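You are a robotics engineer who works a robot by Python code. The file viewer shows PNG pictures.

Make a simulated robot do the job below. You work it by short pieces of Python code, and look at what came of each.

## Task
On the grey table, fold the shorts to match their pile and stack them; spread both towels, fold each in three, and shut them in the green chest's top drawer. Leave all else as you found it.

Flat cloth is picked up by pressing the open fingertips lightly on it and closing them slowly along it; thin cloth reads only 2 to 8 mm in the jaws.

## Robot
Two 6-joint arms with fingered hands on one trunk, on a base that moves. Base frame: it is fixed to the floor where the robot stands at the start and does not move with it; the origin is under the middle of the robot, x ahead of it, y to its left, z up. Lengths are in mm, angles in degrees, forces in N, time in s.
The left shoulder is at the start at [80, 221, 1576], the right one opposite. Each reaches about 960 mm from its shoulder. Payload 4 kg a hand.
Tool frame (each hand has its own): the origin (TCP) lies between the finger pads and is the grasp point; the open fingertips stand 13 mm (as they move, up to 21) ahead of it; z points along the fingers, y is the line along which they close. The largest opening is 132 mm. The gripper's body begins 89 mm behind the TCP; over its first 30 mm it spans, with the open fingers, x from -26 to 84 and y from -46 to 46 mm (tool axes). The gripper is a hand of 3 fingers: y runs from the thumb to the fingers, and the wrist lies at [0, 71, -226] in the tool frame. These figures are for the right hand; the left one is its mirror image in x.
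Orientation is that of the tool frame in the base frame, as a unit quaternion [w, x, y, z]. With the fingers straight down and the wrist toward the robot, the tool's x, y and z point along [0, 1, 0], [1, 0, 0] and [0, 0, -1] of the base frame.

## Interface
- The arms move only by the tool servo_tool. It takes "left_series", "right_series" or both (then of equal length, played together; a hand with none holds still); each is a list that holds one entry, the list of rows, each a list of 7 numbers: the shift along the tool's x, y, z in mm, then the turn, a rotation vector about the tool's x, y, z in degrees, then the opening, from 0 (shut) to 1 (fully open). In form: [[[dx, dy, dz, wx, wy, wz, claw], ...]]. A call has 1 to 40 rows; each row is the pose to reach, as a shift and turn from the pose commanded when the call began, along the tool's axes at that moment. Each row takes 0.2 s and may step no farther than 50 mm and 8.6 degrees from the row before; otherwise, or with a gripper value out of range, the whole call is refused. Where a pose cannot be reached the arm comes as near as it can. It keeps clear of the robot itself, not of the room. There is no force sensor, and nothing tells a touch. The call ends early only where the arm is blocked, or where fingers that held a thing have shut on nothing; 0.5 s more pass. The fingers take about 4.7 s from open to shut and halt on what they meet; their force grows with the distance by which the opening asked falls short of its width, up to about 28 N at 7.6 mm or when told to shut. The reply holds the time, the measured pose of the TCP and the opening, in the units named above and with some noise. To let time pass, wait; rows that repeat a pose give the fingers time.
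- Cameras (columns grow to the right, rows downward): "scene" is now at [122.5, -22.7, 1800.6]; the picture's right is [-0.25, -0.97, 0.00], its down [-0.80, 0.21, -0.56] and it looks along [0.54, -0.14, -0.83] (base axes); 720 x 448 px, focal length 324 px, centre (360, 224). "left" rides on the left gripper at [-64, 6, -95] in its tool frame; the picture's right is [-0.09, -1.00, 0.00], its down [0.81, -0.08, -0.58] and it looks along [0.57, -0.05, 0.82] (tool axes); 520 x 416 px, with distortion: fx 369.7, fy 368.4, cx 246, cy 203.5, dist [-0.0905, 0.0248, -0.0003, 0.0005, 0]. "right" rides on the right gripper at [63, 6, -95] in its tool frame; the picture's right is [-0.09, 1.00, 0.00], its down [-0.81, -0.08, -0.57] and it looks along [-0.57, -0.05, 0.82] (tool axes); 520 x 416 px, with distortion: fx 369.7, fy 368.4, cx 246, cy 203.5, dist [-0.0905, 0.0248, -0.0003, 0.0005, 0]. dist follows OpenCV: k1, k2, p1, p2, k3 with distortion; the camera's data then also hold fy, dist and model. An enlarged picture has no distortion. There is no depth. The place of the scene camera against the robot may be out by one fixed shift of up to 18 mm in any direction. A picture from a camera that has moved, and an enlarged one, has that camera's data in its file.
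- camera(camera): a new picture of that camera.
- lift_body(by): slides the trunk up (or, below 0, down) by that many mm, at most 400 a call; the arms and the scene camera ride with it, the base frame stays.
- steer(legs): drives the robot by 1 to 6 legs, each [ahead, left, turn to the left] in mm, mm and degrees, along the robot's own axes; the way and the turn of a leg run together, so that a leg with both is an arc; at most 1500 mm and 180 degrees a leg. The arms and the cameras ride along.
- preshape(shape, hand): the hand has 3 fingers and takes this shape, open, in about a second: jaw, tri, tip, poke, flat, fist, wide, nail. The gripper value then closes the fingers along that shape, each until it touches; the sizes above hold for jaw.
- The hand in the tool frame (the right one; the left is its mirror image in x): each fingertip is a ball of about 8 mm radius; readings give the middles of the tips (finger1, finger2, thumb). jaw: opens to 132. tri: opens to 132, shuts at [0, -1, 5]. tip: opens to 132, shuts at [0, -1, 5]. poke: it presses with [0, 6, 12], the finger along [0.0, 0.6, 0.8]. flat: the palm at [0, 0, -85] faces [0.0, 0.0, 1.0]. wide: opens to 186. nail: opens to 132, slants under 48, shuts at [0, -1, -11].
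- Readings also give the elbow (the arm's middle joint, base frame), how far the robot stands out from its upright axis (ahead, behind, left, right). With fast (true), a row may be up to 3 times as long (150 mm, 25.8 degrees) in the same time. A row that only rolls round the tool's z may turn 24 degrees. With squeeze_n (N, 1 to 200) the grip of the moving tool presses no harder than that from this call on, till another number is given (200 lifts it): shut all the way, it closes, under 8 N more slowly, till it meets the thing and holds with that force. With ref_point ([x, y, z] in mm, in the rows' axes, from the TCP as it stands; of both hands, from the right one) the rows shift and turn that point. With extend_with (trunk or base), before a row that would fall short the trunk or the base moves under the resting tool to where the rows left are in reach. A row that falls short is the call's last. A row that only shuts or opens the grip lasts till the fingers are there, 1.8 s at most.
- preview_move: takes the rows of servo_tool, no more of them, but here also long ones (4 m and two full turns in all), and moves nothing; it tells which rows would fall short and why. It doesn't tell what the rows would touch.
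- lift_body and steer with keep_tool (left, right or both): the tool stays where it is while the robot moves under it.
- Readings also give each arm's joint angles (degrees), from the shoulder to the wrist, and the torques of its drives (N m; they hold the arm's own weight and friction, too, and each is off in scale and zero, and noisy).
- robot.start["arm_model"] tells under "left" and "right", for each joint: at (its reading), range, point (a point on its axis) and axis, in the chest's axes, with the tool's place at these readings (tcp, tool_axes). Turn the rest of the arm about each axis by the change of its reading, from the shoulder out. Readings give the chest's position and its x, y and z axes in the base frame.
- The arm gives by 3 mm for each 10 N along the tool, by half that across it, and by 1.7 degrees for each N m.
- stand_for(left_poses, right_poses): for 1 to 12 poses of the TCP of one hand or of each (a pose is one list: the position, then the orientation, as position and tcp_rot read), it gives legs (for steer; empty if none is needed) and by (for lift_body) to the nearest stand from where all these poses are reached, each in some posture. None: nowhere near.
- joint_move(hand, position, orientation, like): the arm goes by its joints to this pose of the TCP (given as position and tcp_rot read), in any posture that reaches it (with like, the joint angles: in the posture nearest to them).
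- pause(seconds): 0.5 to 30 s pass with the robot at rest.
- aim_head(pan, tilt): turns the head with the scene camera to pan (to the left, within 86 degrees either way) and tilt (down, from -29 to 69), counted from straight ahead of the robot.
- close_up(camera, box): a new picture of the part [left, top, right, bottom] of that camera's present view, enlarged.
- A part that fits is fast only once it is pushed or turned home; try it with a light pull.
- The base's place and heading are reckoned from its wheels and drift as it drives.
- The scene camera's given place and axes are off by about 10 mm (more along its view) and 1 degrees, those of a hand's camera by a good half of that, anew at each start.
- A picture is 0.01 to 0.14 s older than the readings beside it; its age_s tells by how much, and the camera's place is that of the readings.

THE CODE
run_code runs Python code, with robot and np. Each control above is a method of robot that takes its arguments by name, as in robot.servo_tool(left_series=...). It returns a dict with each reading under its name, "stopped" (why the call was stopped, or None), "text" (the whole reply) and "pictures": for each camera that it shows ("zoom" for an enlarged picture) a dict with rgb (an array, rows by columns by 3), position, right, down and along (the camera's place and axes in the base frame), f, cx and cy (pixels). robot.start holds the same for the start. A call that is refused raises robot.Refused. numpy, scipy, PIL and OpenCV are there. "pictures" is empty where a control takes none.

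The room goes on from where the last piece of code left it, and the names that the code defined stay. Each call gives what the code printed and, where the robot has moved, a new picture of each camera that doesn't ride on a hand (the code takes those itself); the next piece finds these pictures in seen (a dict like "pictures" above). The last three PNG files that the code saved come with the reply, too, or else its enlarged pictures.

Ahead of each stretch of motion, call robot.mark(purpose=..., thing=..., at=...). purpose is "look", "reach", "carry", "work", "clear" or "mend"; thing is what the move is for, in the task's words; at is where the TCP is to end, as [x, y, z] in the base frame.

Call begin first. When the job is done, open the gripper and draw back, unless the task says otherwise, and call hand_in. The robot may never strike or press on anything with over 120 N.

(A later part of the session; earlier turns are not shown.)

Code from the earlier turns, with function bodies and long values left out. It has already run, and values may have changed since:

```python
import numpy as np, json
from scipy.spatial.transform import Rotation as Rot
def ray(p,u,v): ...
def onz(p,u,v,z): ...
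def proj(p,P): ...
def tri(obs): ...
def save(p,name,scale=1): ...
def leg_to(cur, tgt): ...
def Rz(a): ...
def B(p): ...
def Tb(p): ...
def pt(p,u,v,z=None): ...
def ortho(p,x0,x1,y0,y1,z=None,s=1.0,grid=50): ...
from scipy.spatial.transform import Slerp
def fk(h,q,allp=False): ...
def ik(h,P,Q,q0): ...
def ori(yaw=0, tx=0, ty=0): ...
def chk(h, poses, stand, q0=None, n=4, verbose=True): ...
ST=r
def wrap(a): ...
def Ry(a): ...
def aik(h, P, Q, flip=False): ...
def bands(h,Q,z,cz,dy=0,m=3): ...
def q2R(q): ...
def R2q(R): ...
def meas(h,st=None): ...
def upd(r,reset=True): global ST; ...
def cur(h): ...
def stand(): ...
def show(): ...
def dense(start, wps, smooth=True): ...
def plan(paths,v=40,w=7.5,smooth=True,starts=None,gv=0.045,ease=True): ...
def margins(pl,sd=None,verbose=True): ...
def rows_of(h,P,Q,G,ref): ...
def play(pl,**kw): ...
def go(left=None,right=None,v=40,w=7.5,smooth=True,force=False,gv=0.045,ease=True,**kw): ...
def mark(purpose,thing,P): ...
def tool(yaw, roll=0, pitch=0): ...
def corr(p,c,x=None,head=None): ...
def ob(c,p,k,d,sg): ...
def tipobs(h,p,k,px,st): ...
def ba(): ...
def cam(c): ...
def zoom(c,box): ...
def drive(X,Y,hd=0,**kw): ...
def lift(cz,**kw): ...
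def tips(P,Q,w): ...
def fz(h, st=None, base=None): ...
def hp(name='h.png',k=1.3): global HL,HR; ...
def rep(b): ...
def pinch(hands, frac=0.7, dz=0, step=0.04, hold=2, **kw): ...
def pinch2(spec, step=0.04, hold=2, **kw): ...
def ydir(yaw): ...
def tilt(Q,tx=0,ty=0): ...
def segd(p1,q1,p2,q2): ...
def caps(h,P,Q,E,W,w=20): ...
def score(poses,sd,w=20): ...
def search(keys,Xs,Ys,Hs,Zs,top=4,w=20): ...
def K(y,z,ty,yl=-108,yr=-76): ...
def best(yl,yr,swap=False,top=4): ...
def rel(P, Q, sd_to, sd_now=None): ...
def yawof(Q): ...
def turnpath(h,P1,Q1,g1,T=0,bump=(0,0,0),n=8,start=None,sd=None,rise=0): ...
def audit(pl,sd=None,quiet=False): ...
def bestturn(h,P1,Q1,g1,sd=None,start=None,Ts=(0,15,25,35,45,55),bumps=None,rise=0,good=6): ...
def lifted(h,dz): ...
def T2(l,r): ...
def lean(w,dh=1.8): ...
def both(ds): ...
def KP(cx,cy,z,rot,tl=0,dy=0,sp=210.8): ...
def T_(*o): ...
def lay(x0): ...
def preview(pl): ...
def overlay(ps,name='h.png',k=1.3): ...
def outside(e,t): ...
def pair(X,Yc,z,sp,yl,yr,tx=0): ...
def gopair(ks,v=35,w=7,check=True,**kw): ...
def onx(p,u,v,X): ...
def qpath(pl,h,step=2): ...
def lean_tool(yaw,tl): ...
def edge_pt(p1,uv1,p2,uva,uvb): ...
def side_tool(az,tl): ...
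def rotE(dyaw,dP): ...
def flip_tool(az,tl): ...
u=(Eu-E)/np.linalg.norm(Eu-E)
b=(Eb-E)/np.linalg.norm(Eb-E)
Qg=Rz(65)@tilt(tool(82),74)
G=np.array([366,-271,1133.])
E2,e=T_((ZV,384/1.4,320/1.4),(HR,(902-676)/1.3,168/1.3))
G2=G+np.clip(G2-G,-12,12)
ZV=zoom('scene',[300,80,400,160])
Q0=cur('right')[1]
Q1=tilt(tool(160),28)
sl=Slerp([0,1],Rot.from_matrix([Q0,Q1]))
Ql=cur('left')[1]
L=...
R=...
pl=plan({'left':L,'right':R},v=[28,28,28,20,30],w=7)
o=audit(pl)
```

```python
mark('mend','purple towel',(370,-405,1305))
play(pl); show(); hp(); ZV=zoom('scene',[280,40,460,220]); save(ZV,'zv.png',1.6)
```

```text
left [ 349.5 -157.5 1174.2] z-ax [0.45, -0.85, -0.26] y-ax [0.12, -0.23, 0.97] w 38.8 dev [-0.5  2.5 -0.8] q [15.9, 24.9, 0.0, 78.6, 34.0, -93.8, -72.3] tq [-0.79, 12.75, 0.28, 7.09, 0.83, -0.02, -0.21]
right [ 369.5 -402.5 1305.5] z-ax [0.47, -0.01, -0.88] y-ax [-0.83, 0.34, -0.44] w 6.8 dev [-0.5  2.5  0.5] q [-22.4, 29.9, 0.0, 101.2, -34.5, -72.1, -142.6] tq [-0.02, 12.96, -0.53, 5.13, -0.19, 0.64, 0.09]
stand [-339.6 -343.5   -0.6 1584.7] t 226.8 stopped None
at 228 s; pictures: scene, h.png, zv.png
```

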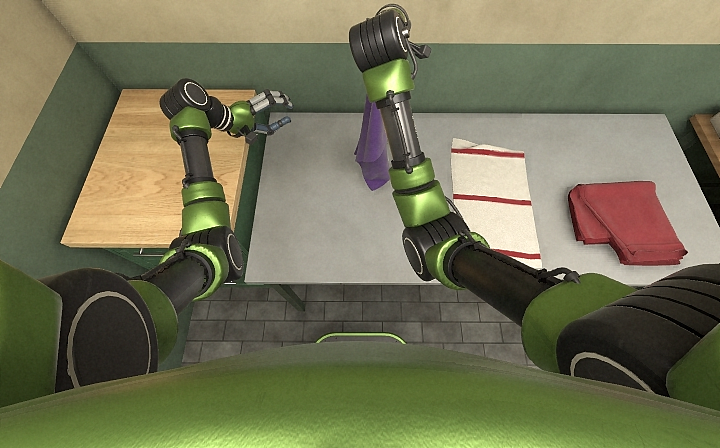

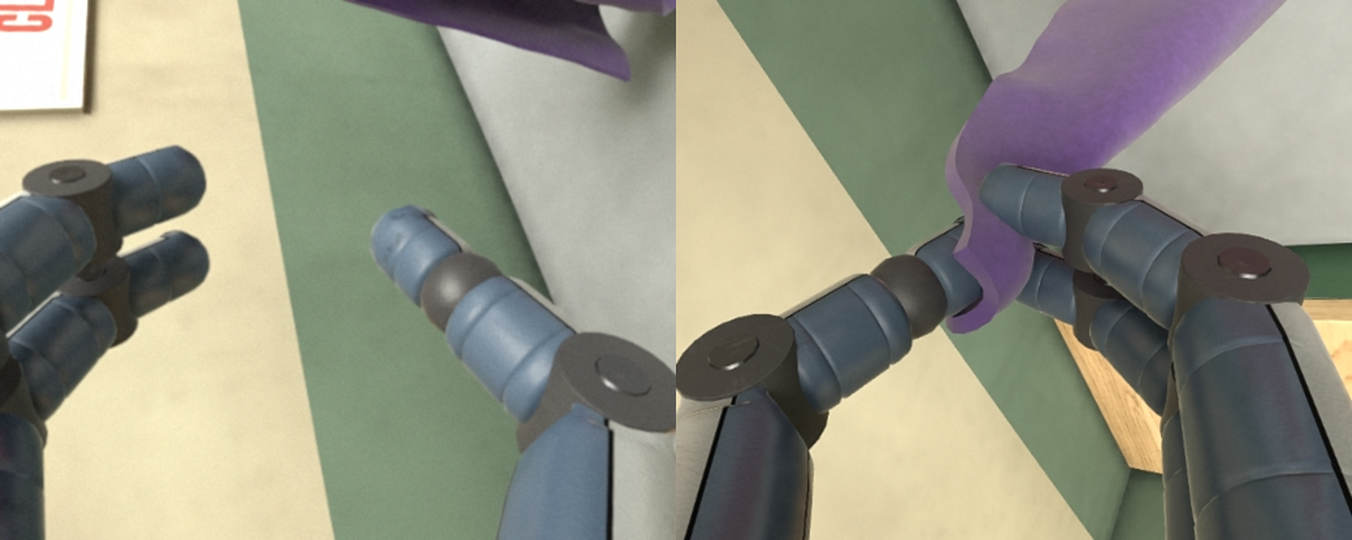

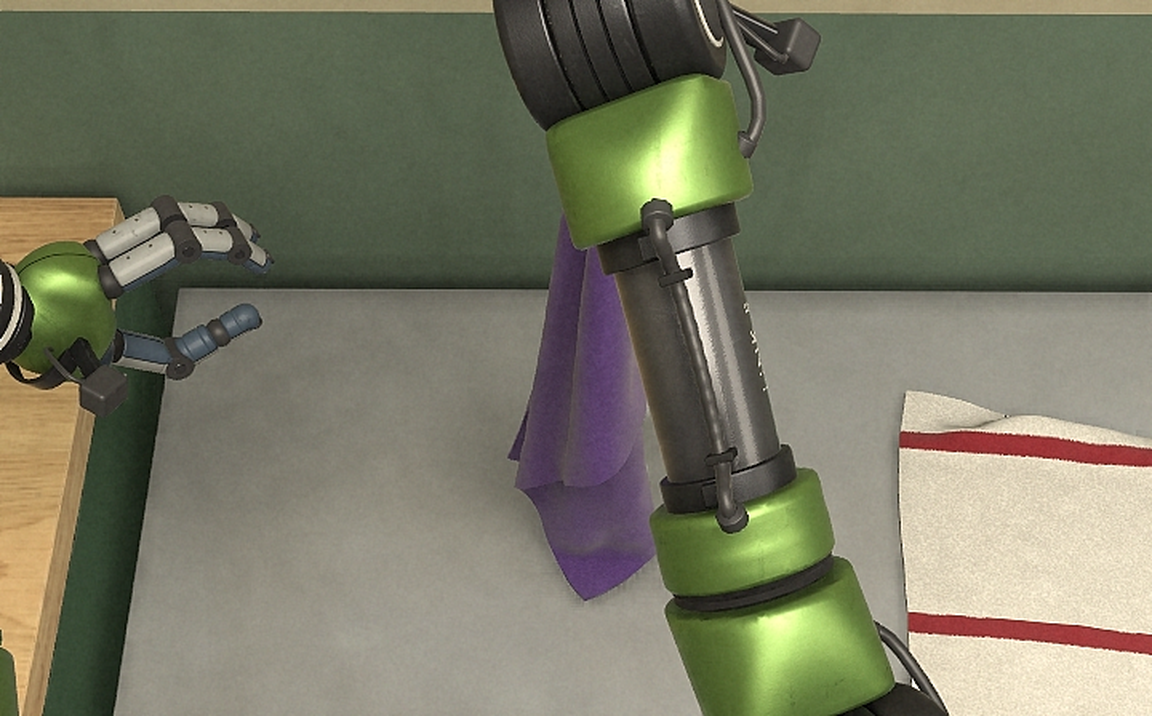

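```python
def ltop(az,tl): return Rz(az)@tilt(tool(90),tl)   # left hand, camera on top, closing axis level
P0,Q0=cur('right'); P1=np.array([395,-425,1368.]); wr=[]; wl=[]
PLa,QLa=cur('left'); PLb=np.array([255,-300,1125.])
for s in np.arange(1,9)/8:
    z=P0[2]+(P1[2]-P0[2])*min(1,s*3); P=P0+(P1-P0)*s; P[2]=z
    wr.append((P,Rz(20*s)@tilt(tool(160*(1-s)),28+50*min(1,s*1.5)),0))
    wl.append((PLa+(PLb-PLa)*s+np.array([-30,30,0])*np.sin(np.pi*s),Rz(-62+27*s)@tilt(tool(90*s),75+15*s),0.3))
pl=plan({'left':wl,'right':wr},v=30,w=7); o=audit(pl); margins(pl); print(o.round(0).T)
```

```text
25 rows: joint 13.8@8 arms 206@0 body 45@24 lowest housing 1063
left 25 rows; min margin 13.8 at row 8 [ 290.  -182.3 1157.5] [  17.   14.   86.   49. -101.  -42.] end q [  2.   0.  82.  92. -77.  -8.] 
right 25 rows; min margin 17.4 at row 24 [ 395. -425. 1368.] [ -9.  27. 108.   7. -98.  -8.] end q [ -9.  27. 108.   7. -98.  -8.] 
[[ 21.  20.  18.  17.  16.  15.  14.  14.  14.  14.  14.  15.  15.  16.  17.  19.  20.  22.  24.  23.  21.  19.  18.  18.  17.]
 [206. 207. 210. 212. 216. 220. 225. 231. 237. 240. 244. 248. 250. 242. 235. 228. 226. 224. 223. 222. 223. 226. 230. 232. 230.]
 [107. 104. 102. 100.  99.  98.  97.  97.  96.  95.  94.  92.  91.  90.  84.  78.  73.  68.  63.  59.  55.  51.  49.  46.  45.]]
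at 228 s; pictures: none, as the robot has not moved
```

```python
mark('reach','purple towel',PLb)
play(pl); show(); hp(); ZV=zoom('scene',[290,30,470,200]); save(ZV,'zv.png',1.6); save(HL,'z.png',2)
```

```text
left [ 254.9 -298.4 1124.4] z-ax [0.82, -0.57, 0.0] y-ax [0.57, 0.82, -0.0] w 38.8 dev [-0.1  1.6 -0.6] q [2.5, -0.1, 0.0, 82.3, 92.0, -77.2, -8.2] tq [-0.8, 7.2, 0.28, 7.04, 1.0, -0.37, -0.49]
right [ 393.8 -423.3 1368.6] z-ax [0.92, 0.34, -0.21] y-ax [0.2, 0.08, 0.98] w 6.8 dev [-1.2  1.7  0.6] q [-9.3, 26.9, 0.0, 109.0, 7.0, -98.5, -8.2] tq [0.13, 12.38, -0.73, 4.83, 0.06, 0.73, 0.21]
stand [-340.3 -344.5   -0.6 1584.7] t 233.8 stopped None
at 235 s; pictures: scene, h.png, zv.png, z.png
```

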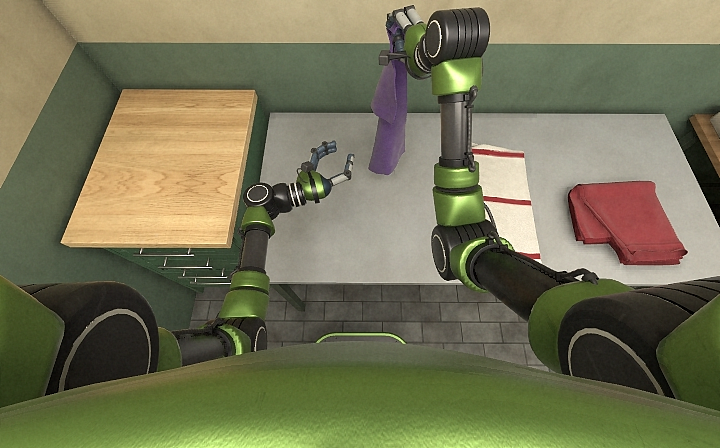

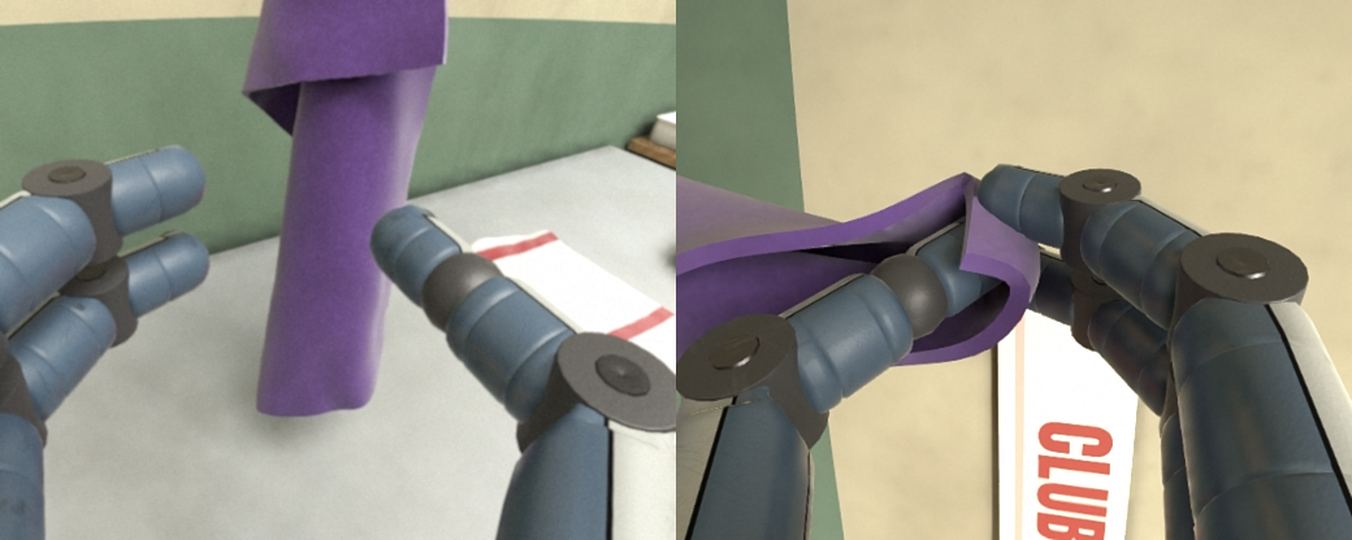

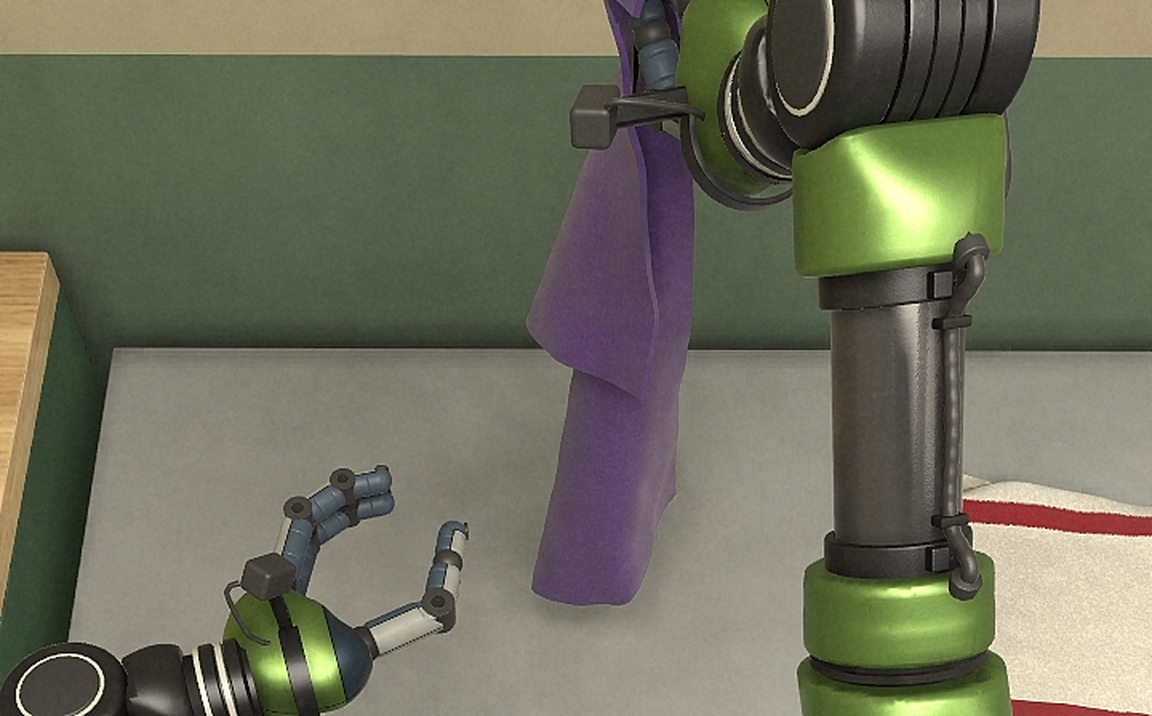

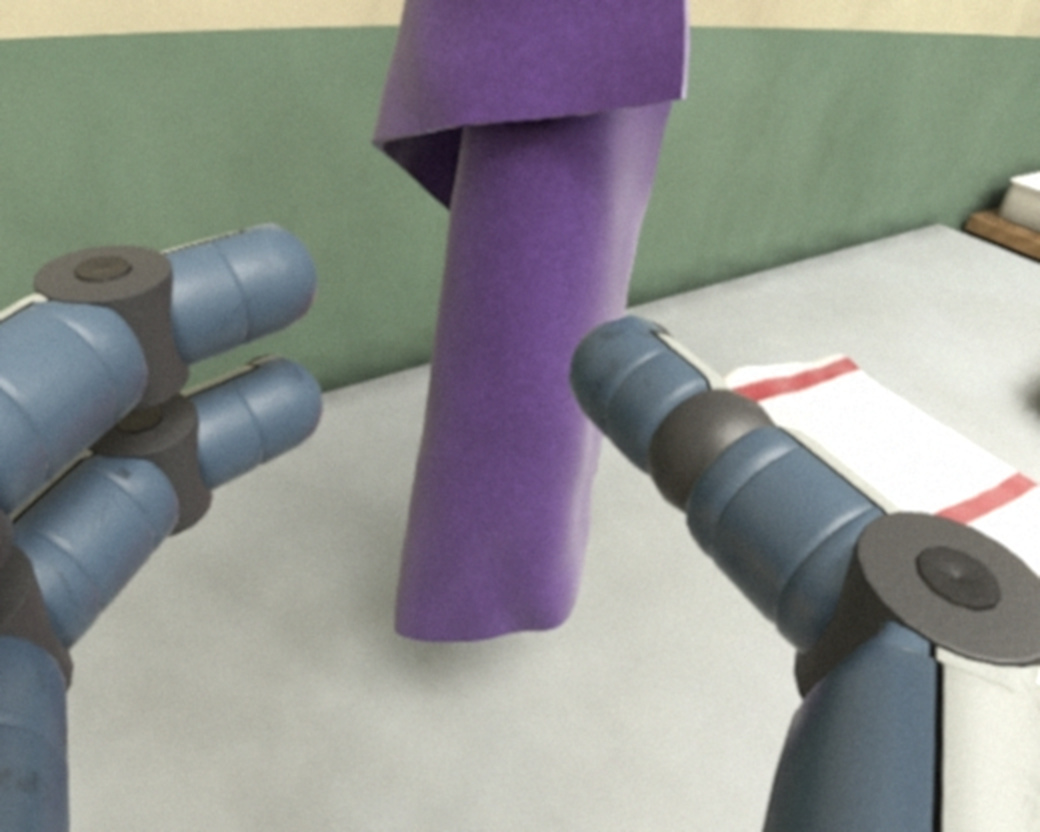

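```python
kz=1.6
F,e=T_((ZV,643/kz,400/kz),(HL,683/2,99/2)); Fu=edge_pt(ZV,(650/kz,355/kz),HL,(684/2,99/2),(687/2,0)); Fb=edge_pt(ZV,(600/kz,376/kz),HL,(683/2,99/2),(470/2,124/2)); Fk=T_((ZV,527/kz,327/kz),(HL,373/2,142/2))
print(F,e,Fu,Fb,Fk,'dist to grip',np.linalg.norm(F-meas('right')[0]))
print('bottom',T_((ZV,533/kz,597/kz),(HL,397/2,630/2)),T_((ZV,632/kz,602/kz),(HL,562/2,626/2)))
u=(Fu-F)/np.linalg.norm(Fu-F); b=(Fb-F)/np.linalg.norm(Fb-F); print(u,b,np.degrees(np.arctan2(b[1],b[0])))
ZL=zoom('left',[250,0,400,120]); save(ZL,'z.png',1.5)
```

```text
[ 341.9 -445.8 1134.5] [2.2, 2.2] [ 353.2 -449.2 1159.6] [ 365.  -420.6 1127.9] (array([ 429.3, -375.2, 1103.6]), [0.6, 0.6]) dist to grip 240.83451774844562
bottom (array([ 411.9, -385.5,  811. ]), [8.5, 8.5]) (array([ 369.1, -466.4,  835.8]), [9.3, 9.3])
[ 0.4 -0.1  0.9] [ 0.7  0.7 -0.2] 47.46962333615969
at 238 s; pictures: z.png
```

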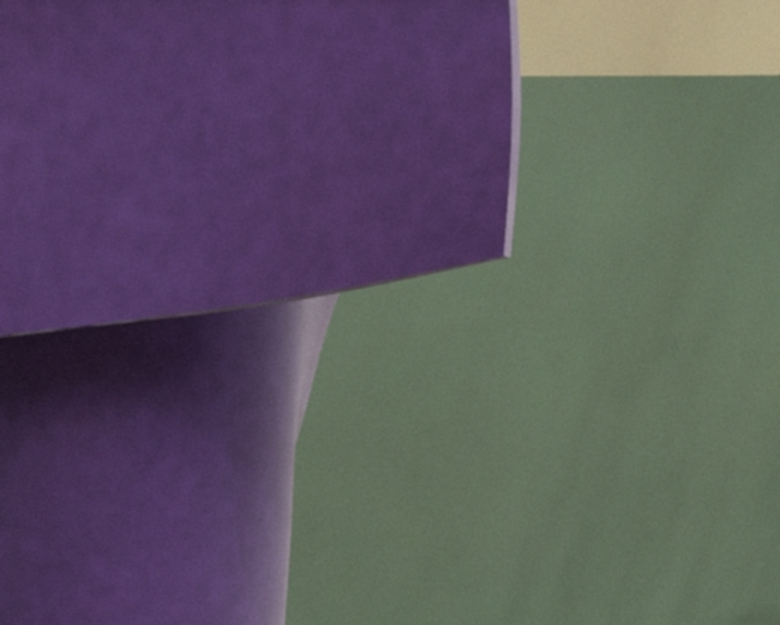

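```python
G=F+u*22+b*20; print(G)
for az in (15,25,35):
  for tl in (80,90,100):
    Q=ltop(az,tl); sc=[score({'left':(G-Q[:,2]*d,Q),'right':cur('right')},stand(),30) for d in (70,0)]; print(az,tl,[np.round(s[:3]) for s in sc],[s[3]['left'].round(0) for s in sc if s[3].get('left') is not None])
```

```text
[ 364.1 -434.1 1150.6]
15 80 [array([13., 42.,  8.]), array([ 9., 84., 32.])] [array([-43.,  11.,  81., -61., -21., 159.]), array([-37.,  18.,  69., -65., -13., 163.])]
15 90 [array([11., 65.,  7.]), array([ 17., 104.,  34.])] [array([ -44.,   12.,   71., -108.,  -20., -161.]), array([ -37.,   19.,   61., -127.,  -16., -142.])]
15 100 [array([17., 96., 11.]), array([  9., 120.,  43.])] [array([ -43.,   16.,   57., -142.,  -31., -133.]), array([ -37.,   23.,   49., -155.,  -28., -120.])]
25 80 [array([-3., 17.,  5.]), array([-6., 65., 34.])] [array([-47.,  18.,  71., -77., -33., 175.]), array([ -40.,   23.,   62.,  -82.,  -25., -178.])]
25 90 [array([10., 41.,  6.]), array([17., 88., 38.])] [array([ -48.,   20.,   60., -105.,  -34., -162.]), array([ -40.,   25.,   52., -115.,  -29., -153.])]
25 100 [array([17., 69., 16.]), array([17., 86., 52.])] [array([ -47.,   25.,   43., -130.,  -43., -143.]), array([ -40.,   30.,   37., -139.,  -39., -134.])]
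35 80 [array([-2.,  7., 13.]), array([ 4., 54., 44.])] [array([ -50.,   27.,   57.,  -84.,  -44., -174.]), array([ -43.,   30.,   51.,  -89.,  -37., -168.])]
35 90 [array([15., 20., 20.]), array([17., 53., 53.])] [array([ -50.,   31.,   42., -106.,  -48., -157.]), array([ -43.,   34.,   37., -112.,  -42., -151.])]
35 100 [array([ -9., -99., -99.]), array([ -8., -99., -99.])] []
at 238 s; pictures: none, as the robot has not moved
```

```python
PR0,QR0=cur('right'); res=[]
for rot in (-15,-25,-35,-45,-55):
  for dY in (0,-60,-110):
    for off in (15,25):
      for tl in (65,75,85):
        az=47+rot-off; PR=PR0+[0,dY,0]; QR=Rz(rot)@QR0; Gn=Rz(rot)@(G-PR0)+PR; Q=ltop(az,tl)
        sc=[score({'left':(Gn-Q[:,2]*d,Q),'right':(PR,QR)},stand(),30) for d in (70,0)]
        if min(s[0] for s in sc)<0: continue
        j6=min(abs(s[3]['left'][4]) for s in sc); m=[min(s[i] for s in sc) for i in range(3)]
        res.append((min(m[0]*3,m[1],m[2]*2,j6*1.2)+rot*0.1-off*0.2,rot,dY,az,tl,np.round(m),sc[1][3]['left'].round(0)))
res.sort(key=lambda x:-x[0])
for x in res[:8]: print(x[1:])
```

```text
(-35, 0, -13, 65, array([15., 52., 36.]), array([-21.,  15.,  84.,  51., -44.,  52.]))
(-35, -60, -13, 65, array([15., 52., 32.]), array([-27.,  19.,  78.,  47., -38.,  57.]))
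(-35, 0, -13, 75, array([15., 73., 31.]), array([-21.,  13.,  80.,  65., -35.,  32.]))
(-25, 0, -3, 65, array([17., 43., 27.]), array([-26.,  15.,  84.,  35., -33.,  70.]))
(-45, -60, -13, 65, array([13., 40., 33.]), array([-27.,  19.,  78.,  47., -38.,  56.]))
(-45, 0, -13, 65, array([13., 53., 37.]), array([-20.,  15.,  84.,  51., -44.,  52.]))
(-45, 0, -13, 75, array([13., 73., 32.]), array([-21.,  13.,  80.,  66., -36.,  32.]))
(-45, -110, -23, 65, array([14., 52., 42.]), array([-28.,  24.,  70.,  57., -44.,  45.]))
at 238 s; pictures: none, as the robot has not moved
```

```python
rot=-40; Qg=ltop(-12,73); Gn=Rz(rot)@(G-PR0)+PR0; Fn=Rz(rot)@(F-PR0)+PR0; un=Rz(rot)@u; bn=Rz(rot)@b; Ppre=Gn-Qg[:,2]*68
pl=plan({'left':[(Ppre,Qg,0.22)],'right':[(PR0,Rz(rot)@QR0)]},v=22,w=5); o=audit(pl); assert o[:,0].min()>0 and o[:,1].min()>10
mark('reach','purple towel',Gn); HL0=HL
play(pl); hp(); ZV=zoom('scene',[290,30,470,200]); save(ZV,'zv.png',1.4)
overlay([(HL,np.vstack([tips(Gn,Qg,29),Fn]))],'z.png',2); print(Fn,Gn)
```

```text
10 rows: joint 14.2@9 arms 74@9 body 31@9 lowest housing 1067
[ 341.  -406.8 1134.5] [ 365.5 -412.1 1150.6]
at 242 s; pictures: scene, h.png, zv.png, z.png
```

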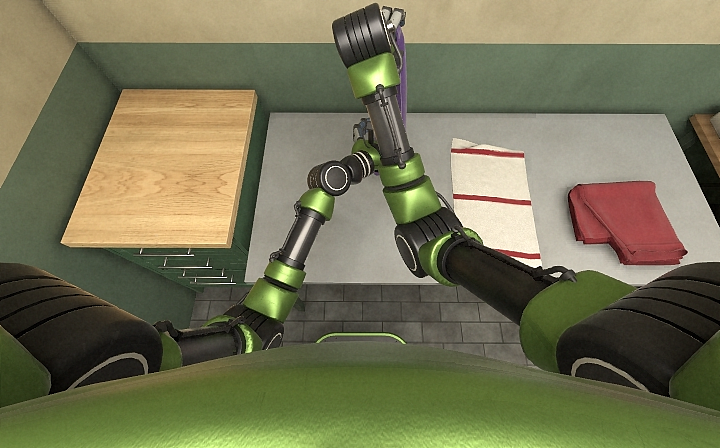

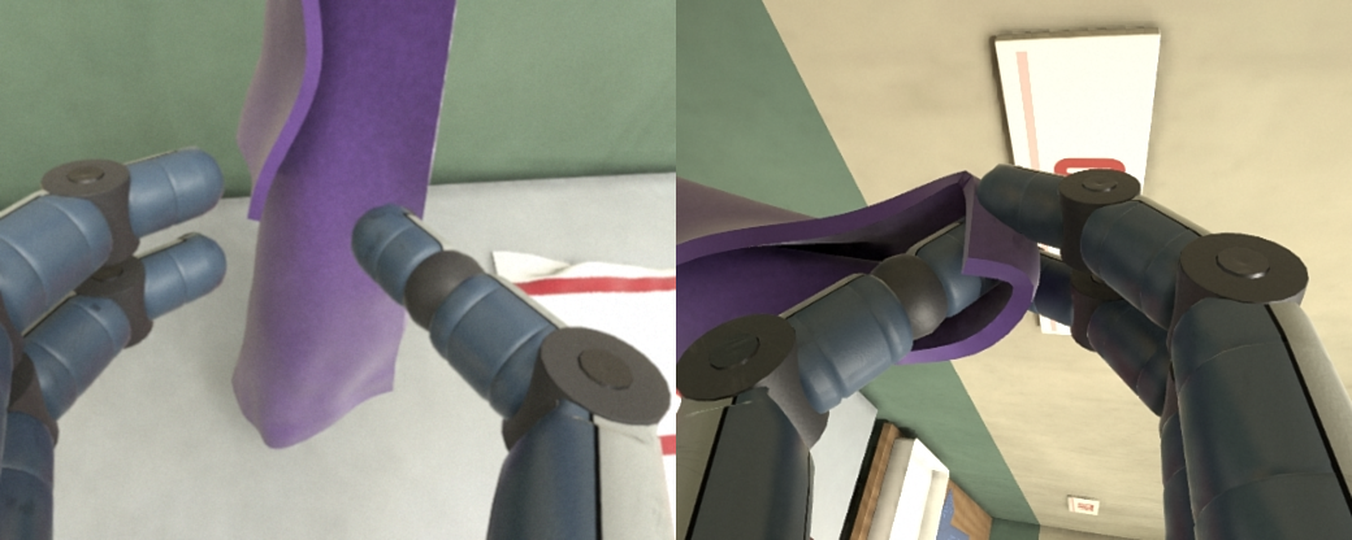

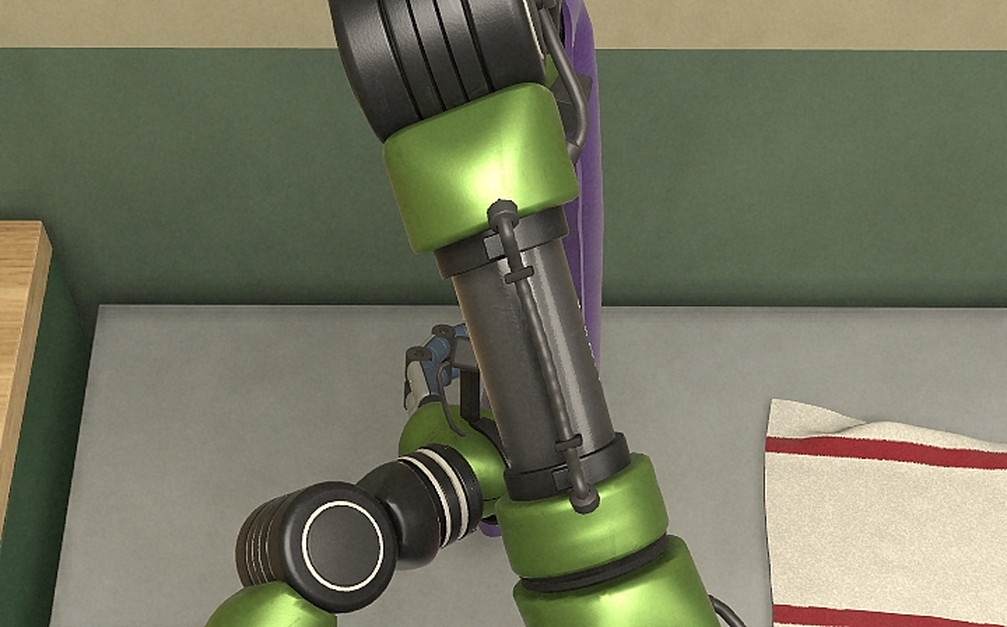

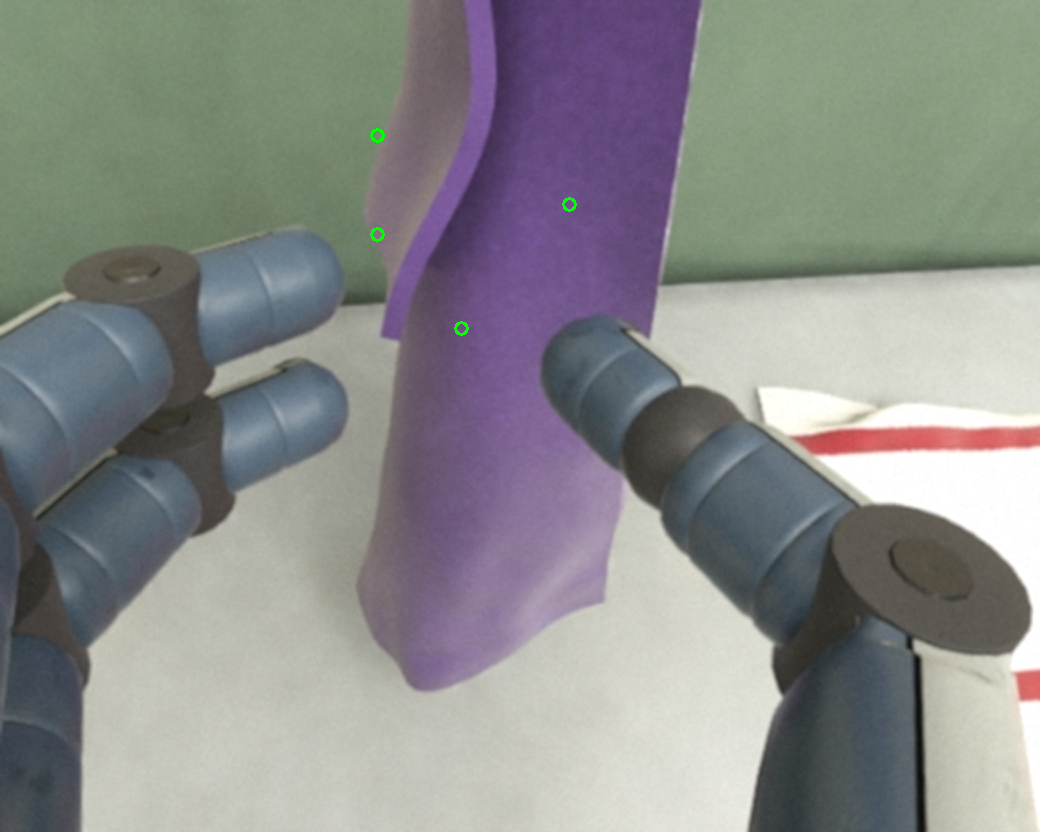

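```python
F2=pt(HL,390/2,338/2,1134.5); F2u=pt(HL,436/2,232/2,1156); print(F2,F2u)
Gn=F2u+np.array([np.cos(np.radians(0)),0,0])*15+[0,3,-2]; print(Gn,tips(Gn,Qg,29))
R_=[((Gn-Qg[:,2]*35),),(Gn,)]
pl=plan({'left':R_},v=[18,12]); o=audit(pl); assert o[:,0].min()>0 and o[:,1].min()>10
HL0=HL; play(pl); hp(); save(HL,'z.png',2)
```

```text
[ 339.7 -390.4 1134.5] [ 349.  -401.4 1156. ]
[ 364.  -398.4 1154. ] [[ 369.8 -376.9 1141.1]
 [ 376.7 -378.3 1164. ]
 [ 362.9 -422.  1152.8]]
7 rows: joint 14.2@0 arms 71@6 body 33@0 lowest housing 1141
at 244 s; pictures: scene, h.png, z.png
```

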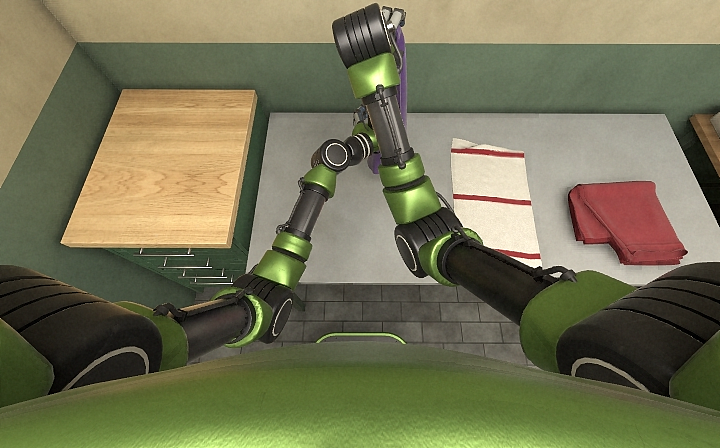

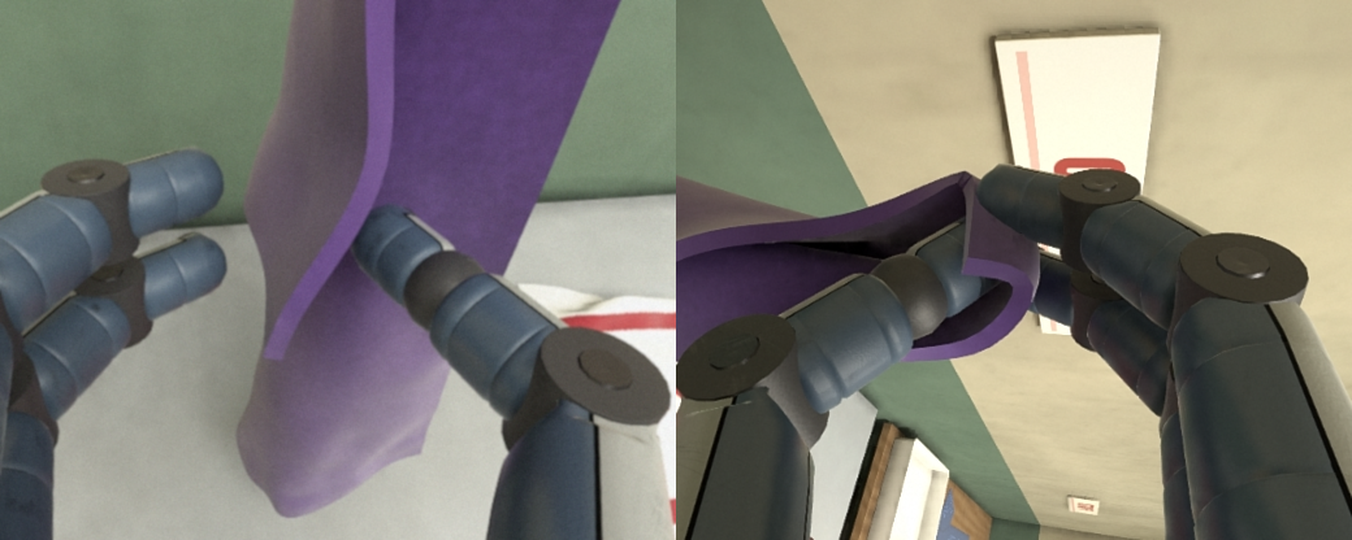

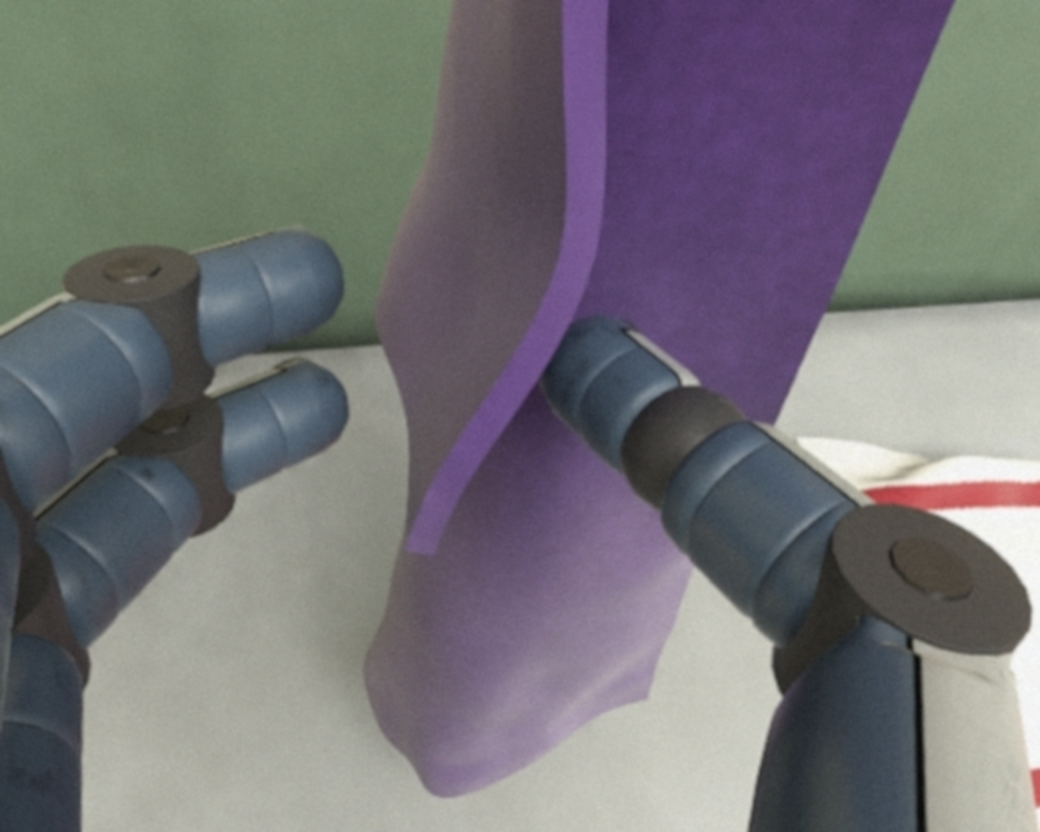

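```python
F3,e=T_((HL0,391/2,338/2),(HL,420/2,552/2)); print(F3,e, 'in tool',Qg.T@(F3-meas('left')[0]))
d=Qg.T@(F3-meas('left')[0]); adv=float(np.clip(18+d[2],0,10)); print(adv)
mark('work','purple towel',Gn)
go(left=[(Gn+Qg[:,2]*adv+[0,-3,0],None,0.13),(None,None,0.0),(None,None,0.0)],v=10,ease=False); print(ST['left_grip_width']); hp()
print('span',np.linalg.norm(meas('left')[0]-meas('right')[0]))
```

```text
[ 343.5 -390.5 1130.3] [0.4, 0.4] in tool [ 28.6   2.  -13.4]
4.562733054384667
11.8
span 218.92660870711916
at 247 s; pictures: scene, h.png
```

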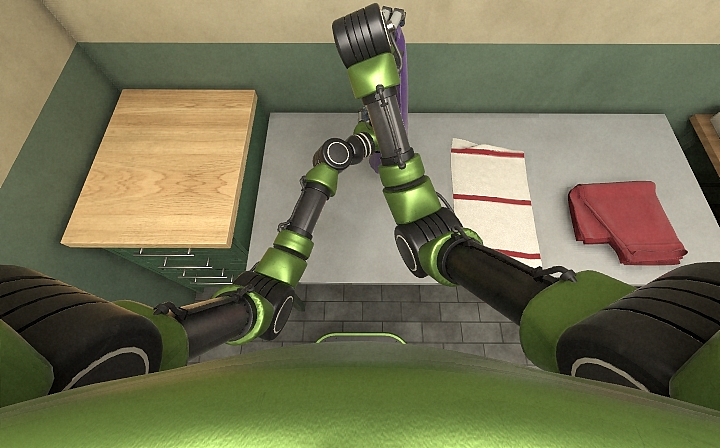

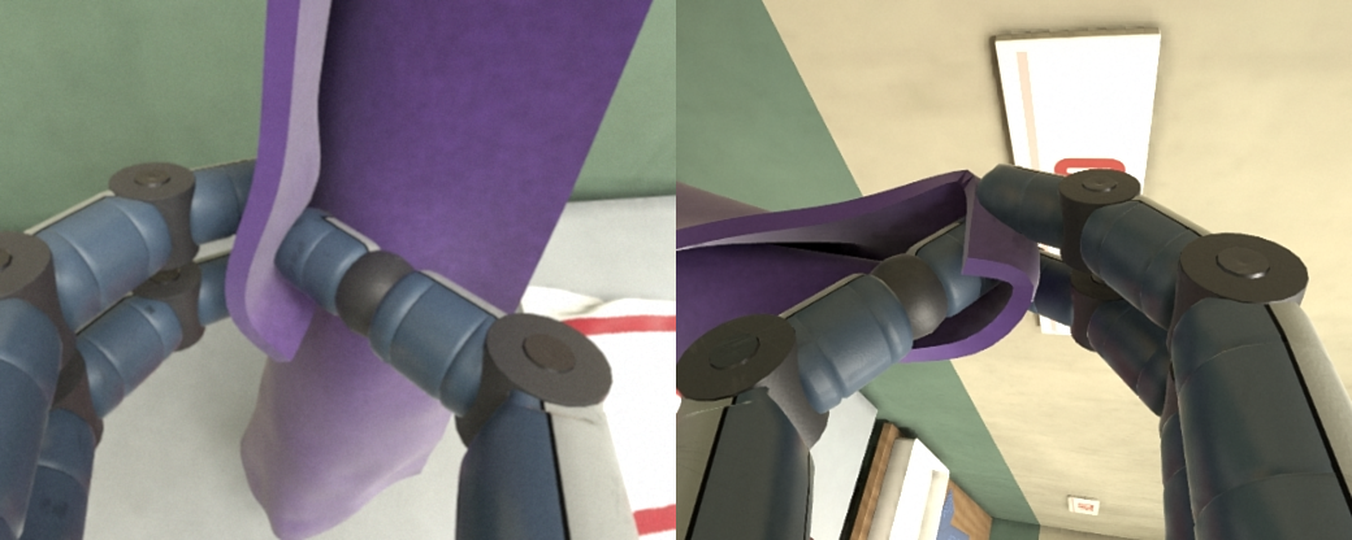

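```python
PLa,QLa=cur('left'); PRa,QRa=cur('right'); c0=(PLa+PRa)/2; c1=np.array([400,-385,1320.]); d0=(PLa-PRa); d0/=np.linalg.norm(d0); d1=np.array([0,1,0.])
ang=np.arccos(d0@d1); L=[];R=[]
for s in np.arange(1,7)/6:
    d=(np.sin((1-s)*ang)*d0+np.sin(s*ang)*d1)/np.sin(ang); c=c0+(c1-c0)*s; sp=219-12*np.sin(np.pi*s)+2*s
    L.append((c+d*sp/2,Rz(-12)@tilt(tool(90*(1-s)),73))); R.append((c-d*sp/2,Rz(-20+42*s)@tilt(tool(0),78-6*s)))
pl=plan({'left':L,'right':R},v=24,w=6); o=audit(pl); print(o.round(0).T); assert o[:,0].min()>0 and o[:,1].min()>10
mark('work','purple towel',R[-1][0])
play(pl); show(); hp(); ZV=zoom('scene',[270,20,470,220]); save(ZV,'zv.png',1.4)
```

```text
17 rows: joint 14.1@3 arms 72@8 body 56@0 lowest housing 1142
[[ 14.  14.  14.  14.  14.  14.  14.  14.  14.  15.  15.  15.  15.  15.  15.  15.  15.]
 [ 80.  80.  79.  79.  81.  81.  77.  74.  72.  73.  75.  79.  85.  90.  97. 104. 107.]
 [ 56.  58.  61.  64.  67.  71.  75.  79.  83.  87.  92.  97. 102. 106. 111. 115. 117.]]
left [ 399.9 -273.6 1319.3] z-ax [0.94, -0.19, -0.29] y-ax [0.29, -0.06, 0.96] w 9.9 dev [-0.1  0.9 -0.7] q [-12.7, 25.4, 0.0, 105.0, -0.8, -97.4, 1.1] tq [0.54, 12.78, 0.32, 6.7, -0.17, 0.38, 0.02]
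right [ 400.1 -493.3 1320.8] z-ax [0.88, 0.36, -0.3] y-ax [0.28, 0.11, 0.95] w 6.8 dev [0.1 2.2 0.8] q [-0.5, 26.0, 0.0, 104.7, 11.8, -100.0, -16.9] tq [1.19, 11.38, -0.63, 4.75, -0.23, 0.62, 0.27]
stand [-339.6 -345.3   -0.6 1584.7] t 250.9 stopped None
at 252 s; pictures: scene, h.png, zv.png
```

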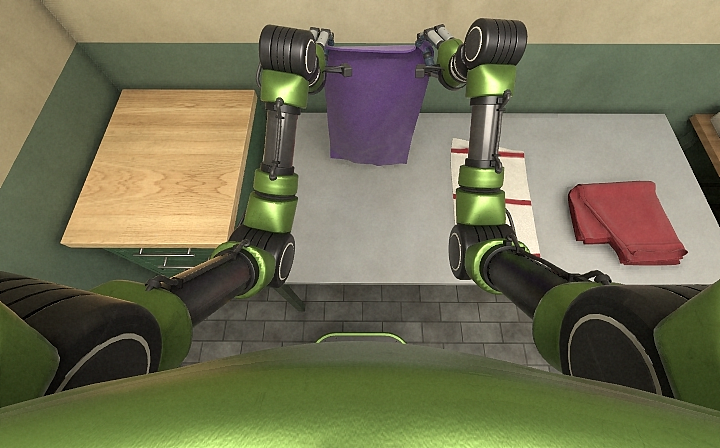

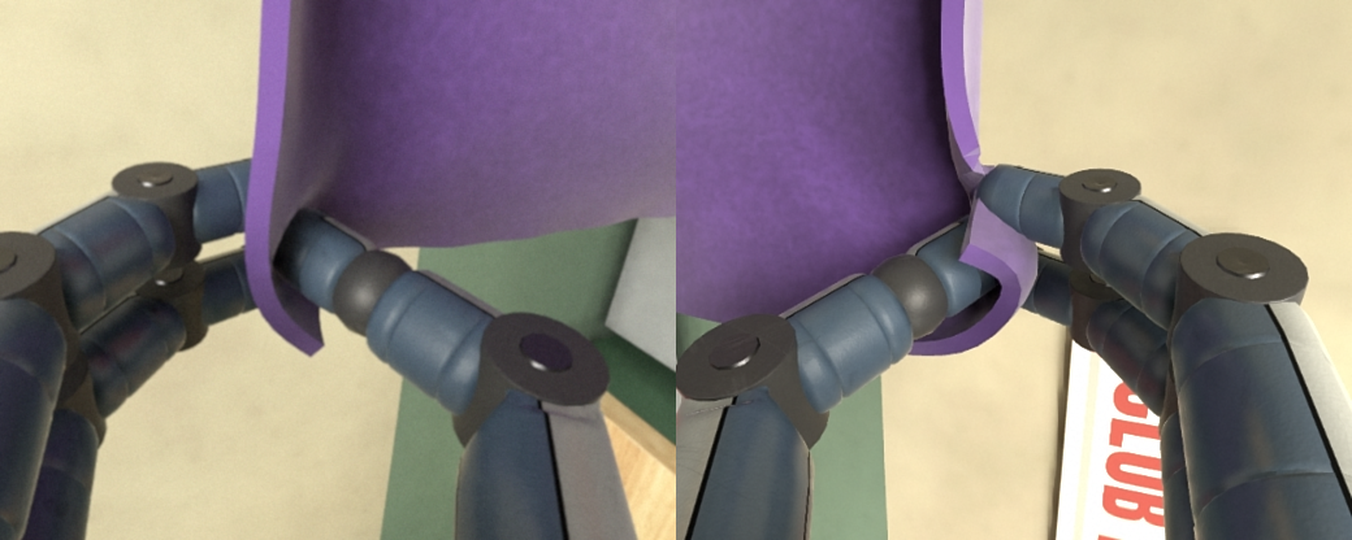

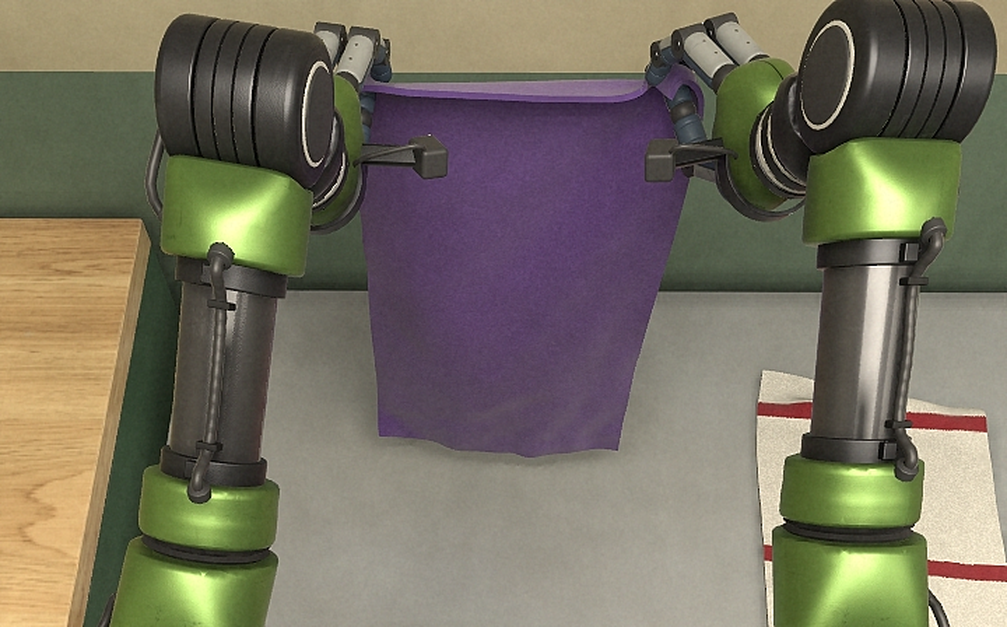

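```python
for X in (405,420,435): print(X,onx(ZV,379/1.4,436/1.4,X),onx(ZV,618/1.4,450/1.4,X))
def pair0(X,Yc,z,sp,tl,al=-12,ar=22): return {'left':((X,Yc+sp/2,z),Rz(al)@tilt(tool(0),tl)),'right':((X,Yc-sp/2,z),Rz(ar)@tilt(tool(0),tl))}
Yc=-385
ks=[pair0(520,Yc,1320,221,72),pair0(610,Yc,1308,221,70),pair0(550,Yc,1262,221,68),pair0(460,Yc,1188,221,66),pair0(270,Yc,1010,221,62),pair0(125,Yc,875,221,57),pair0(75,Yc,838,221,55)]
pl=plan({h:[k_[h] for k_ in ks] for h in('left','right')},v=[35,25,25,32,38,35,22]); o=audit(pl); print(o.round(0).T)
```

```text
405 [ 405.  -246.6  887.6] [ 405.  -514.9  857.2]
420 [ 420.  -244.3  866.3] [ 420.  -518.7  835.2]
435 [ 435. -242.  845.] [ 435.  -522.5  813.2]
31 rows: joint 14.5@7 arms 98@30 body 21@26 lowest housing 853
[[ 16.  20.  24.  28.  32.  38.  25.  14.  23.  35.  37.  35.  34.  33.  32.  33.  34.  35.  37.  40.  43.  45.  48.  52.  55.  54.  52.  51.  50.
   49.  48.]
 [107. 107. 106. 106. 106. 106. 106. 106. 105. 105. 105. 105. 104. 104. 104. 104. 103. 103. 103. 103. 102. 102. 101. 101. 101. 100. 100.  99.  99.
   98.  98.]
 [124. 144. 164. 184. 203. 225. 243. 252. 243. 225. 206. 189. 171. 152. 132. 113.  94.  76.  60.  48.  38.  32.  29.  26.  23.  21.  21.  21.  21.
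   22.  22.]]
at 252 s; pictures: none, as the robot has not moved
```

```python
ks=[pair0(520,Yc,1322,221,72),pair0(605,Yc,1320,221,70),pair0(555,Yc,1282,221,68),pair0(465,Yc,1207,221,66),pair0(280,Yc,1025,221,62),pair0(125,Yc,877,221,57),pair0(72,Yc,838,221,55)]
mark('work','purple towel',ks[-1]['right'][0])
gopair(ks,v=[32,22,22,32,38,35,22]); show(); hp(); ZV=zoom('scene',[280,115,470,290]); save(ZV,'zv.png',1.4)
```

```text
32 rows: joint 16.3@0 arms 98@31 body 21@27 lowest housing 853
left [  70.9 -274.1  838.4] z-ax [0.8, -0.17, -0.57] y-ax [0.56, -0.11, 0.82] w 9.9 dev [-1.1  0.4  0.4] q [-31.4, -15.4, 0.0, 78.7, -6.5, -49.1, 23.7] tq [0.28, 1.05, 0.29, 5.37, 0.06, -0.13, 0.01]
right [  70.3 -494.6  838.4] z-ax [0.76, 0.31, -0.57] y-ax [0.53, 0.22, 0.82] w 6.8 dev [-1.7  0.9  0.4] q [-5.2, -18.6, 0.0, 81.0, 6.2, -48.0, -21.0] tq [0.3, 0.76, -0.78, 4.21, -0.11, 0.38, 0.41]
stand [-343.3 -345.    -0.6 1584.7] t 259.1 stopped None
at 259 s; pictures: scene, h.png, zv.png
```

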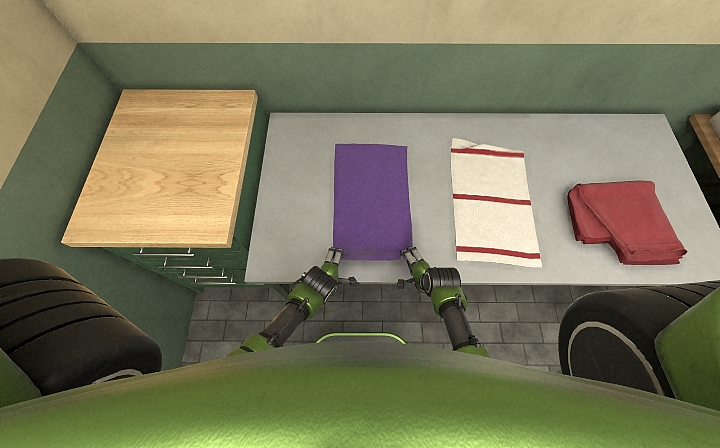

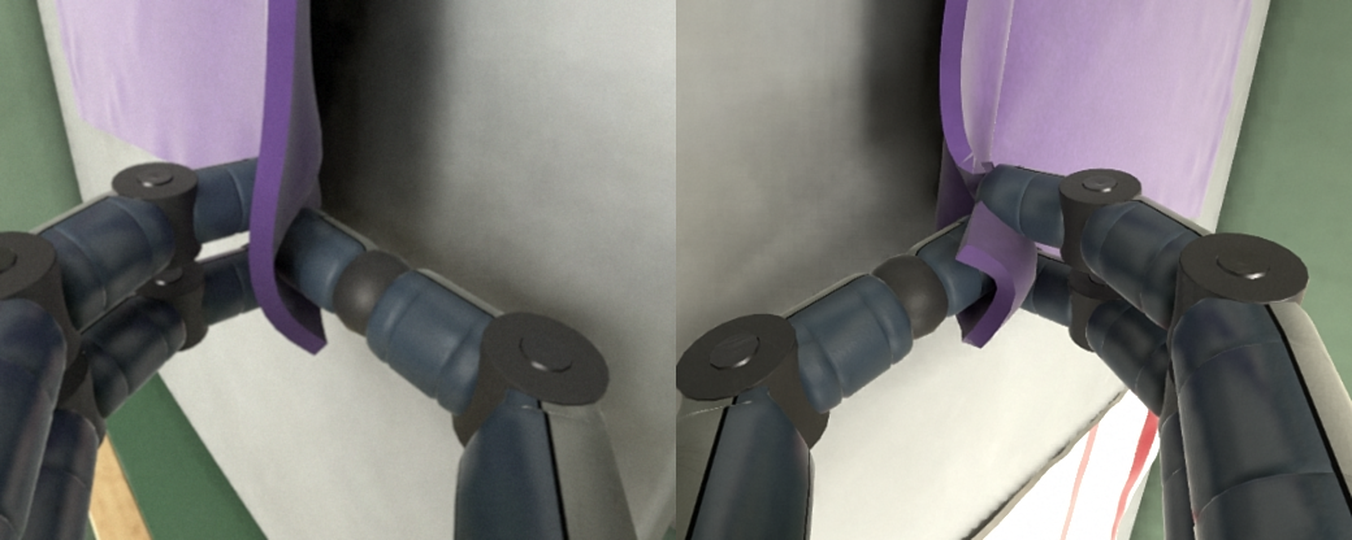

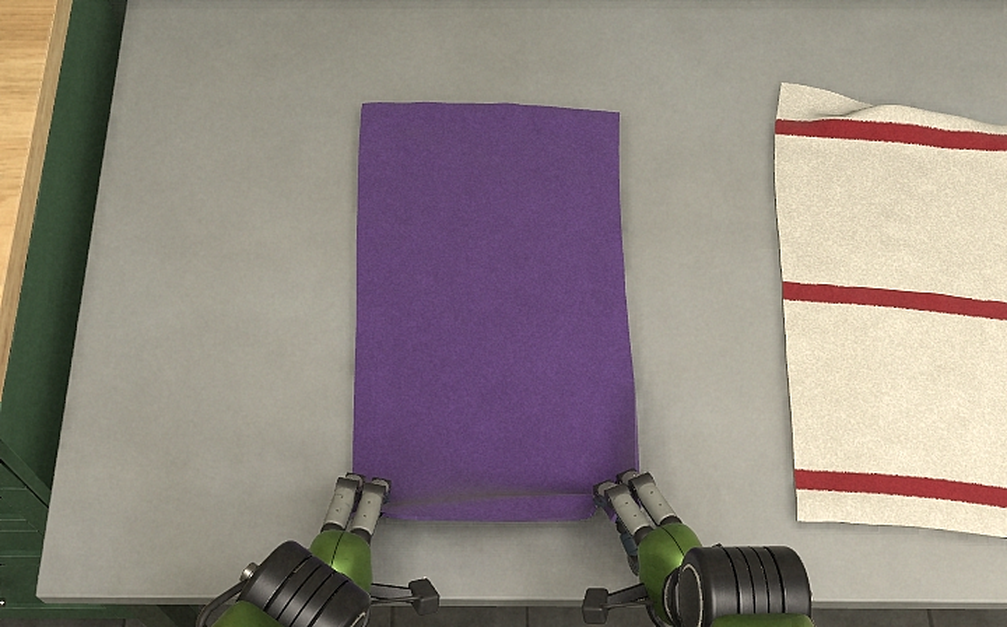

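```python
ks=[dict(pair0(70,Yc,836,224,55),g=0.2),dict(pair0(35,Yc,836,250,55),g=0.22),dict(pair0(10,Yc,850,270,52),g=0.25)]
mark('clear','purple towel',ks[-1]['right'][0])
gopair(ks,v=[15,16,22]); hp(); ZV=zoom('scene',[280,115,560,290]); save(ZV,'zv.png',1.6)
save(ortho(ZV,-30,620,-1020,-200,z=804,s=1.3),'o3.png')
```

```text
10 rows: joint 39.5@9 arms 98@0 body 15@9 lowest housing 851
at 263 s; pictures: scene, h.png, zv.png, o3.png
```

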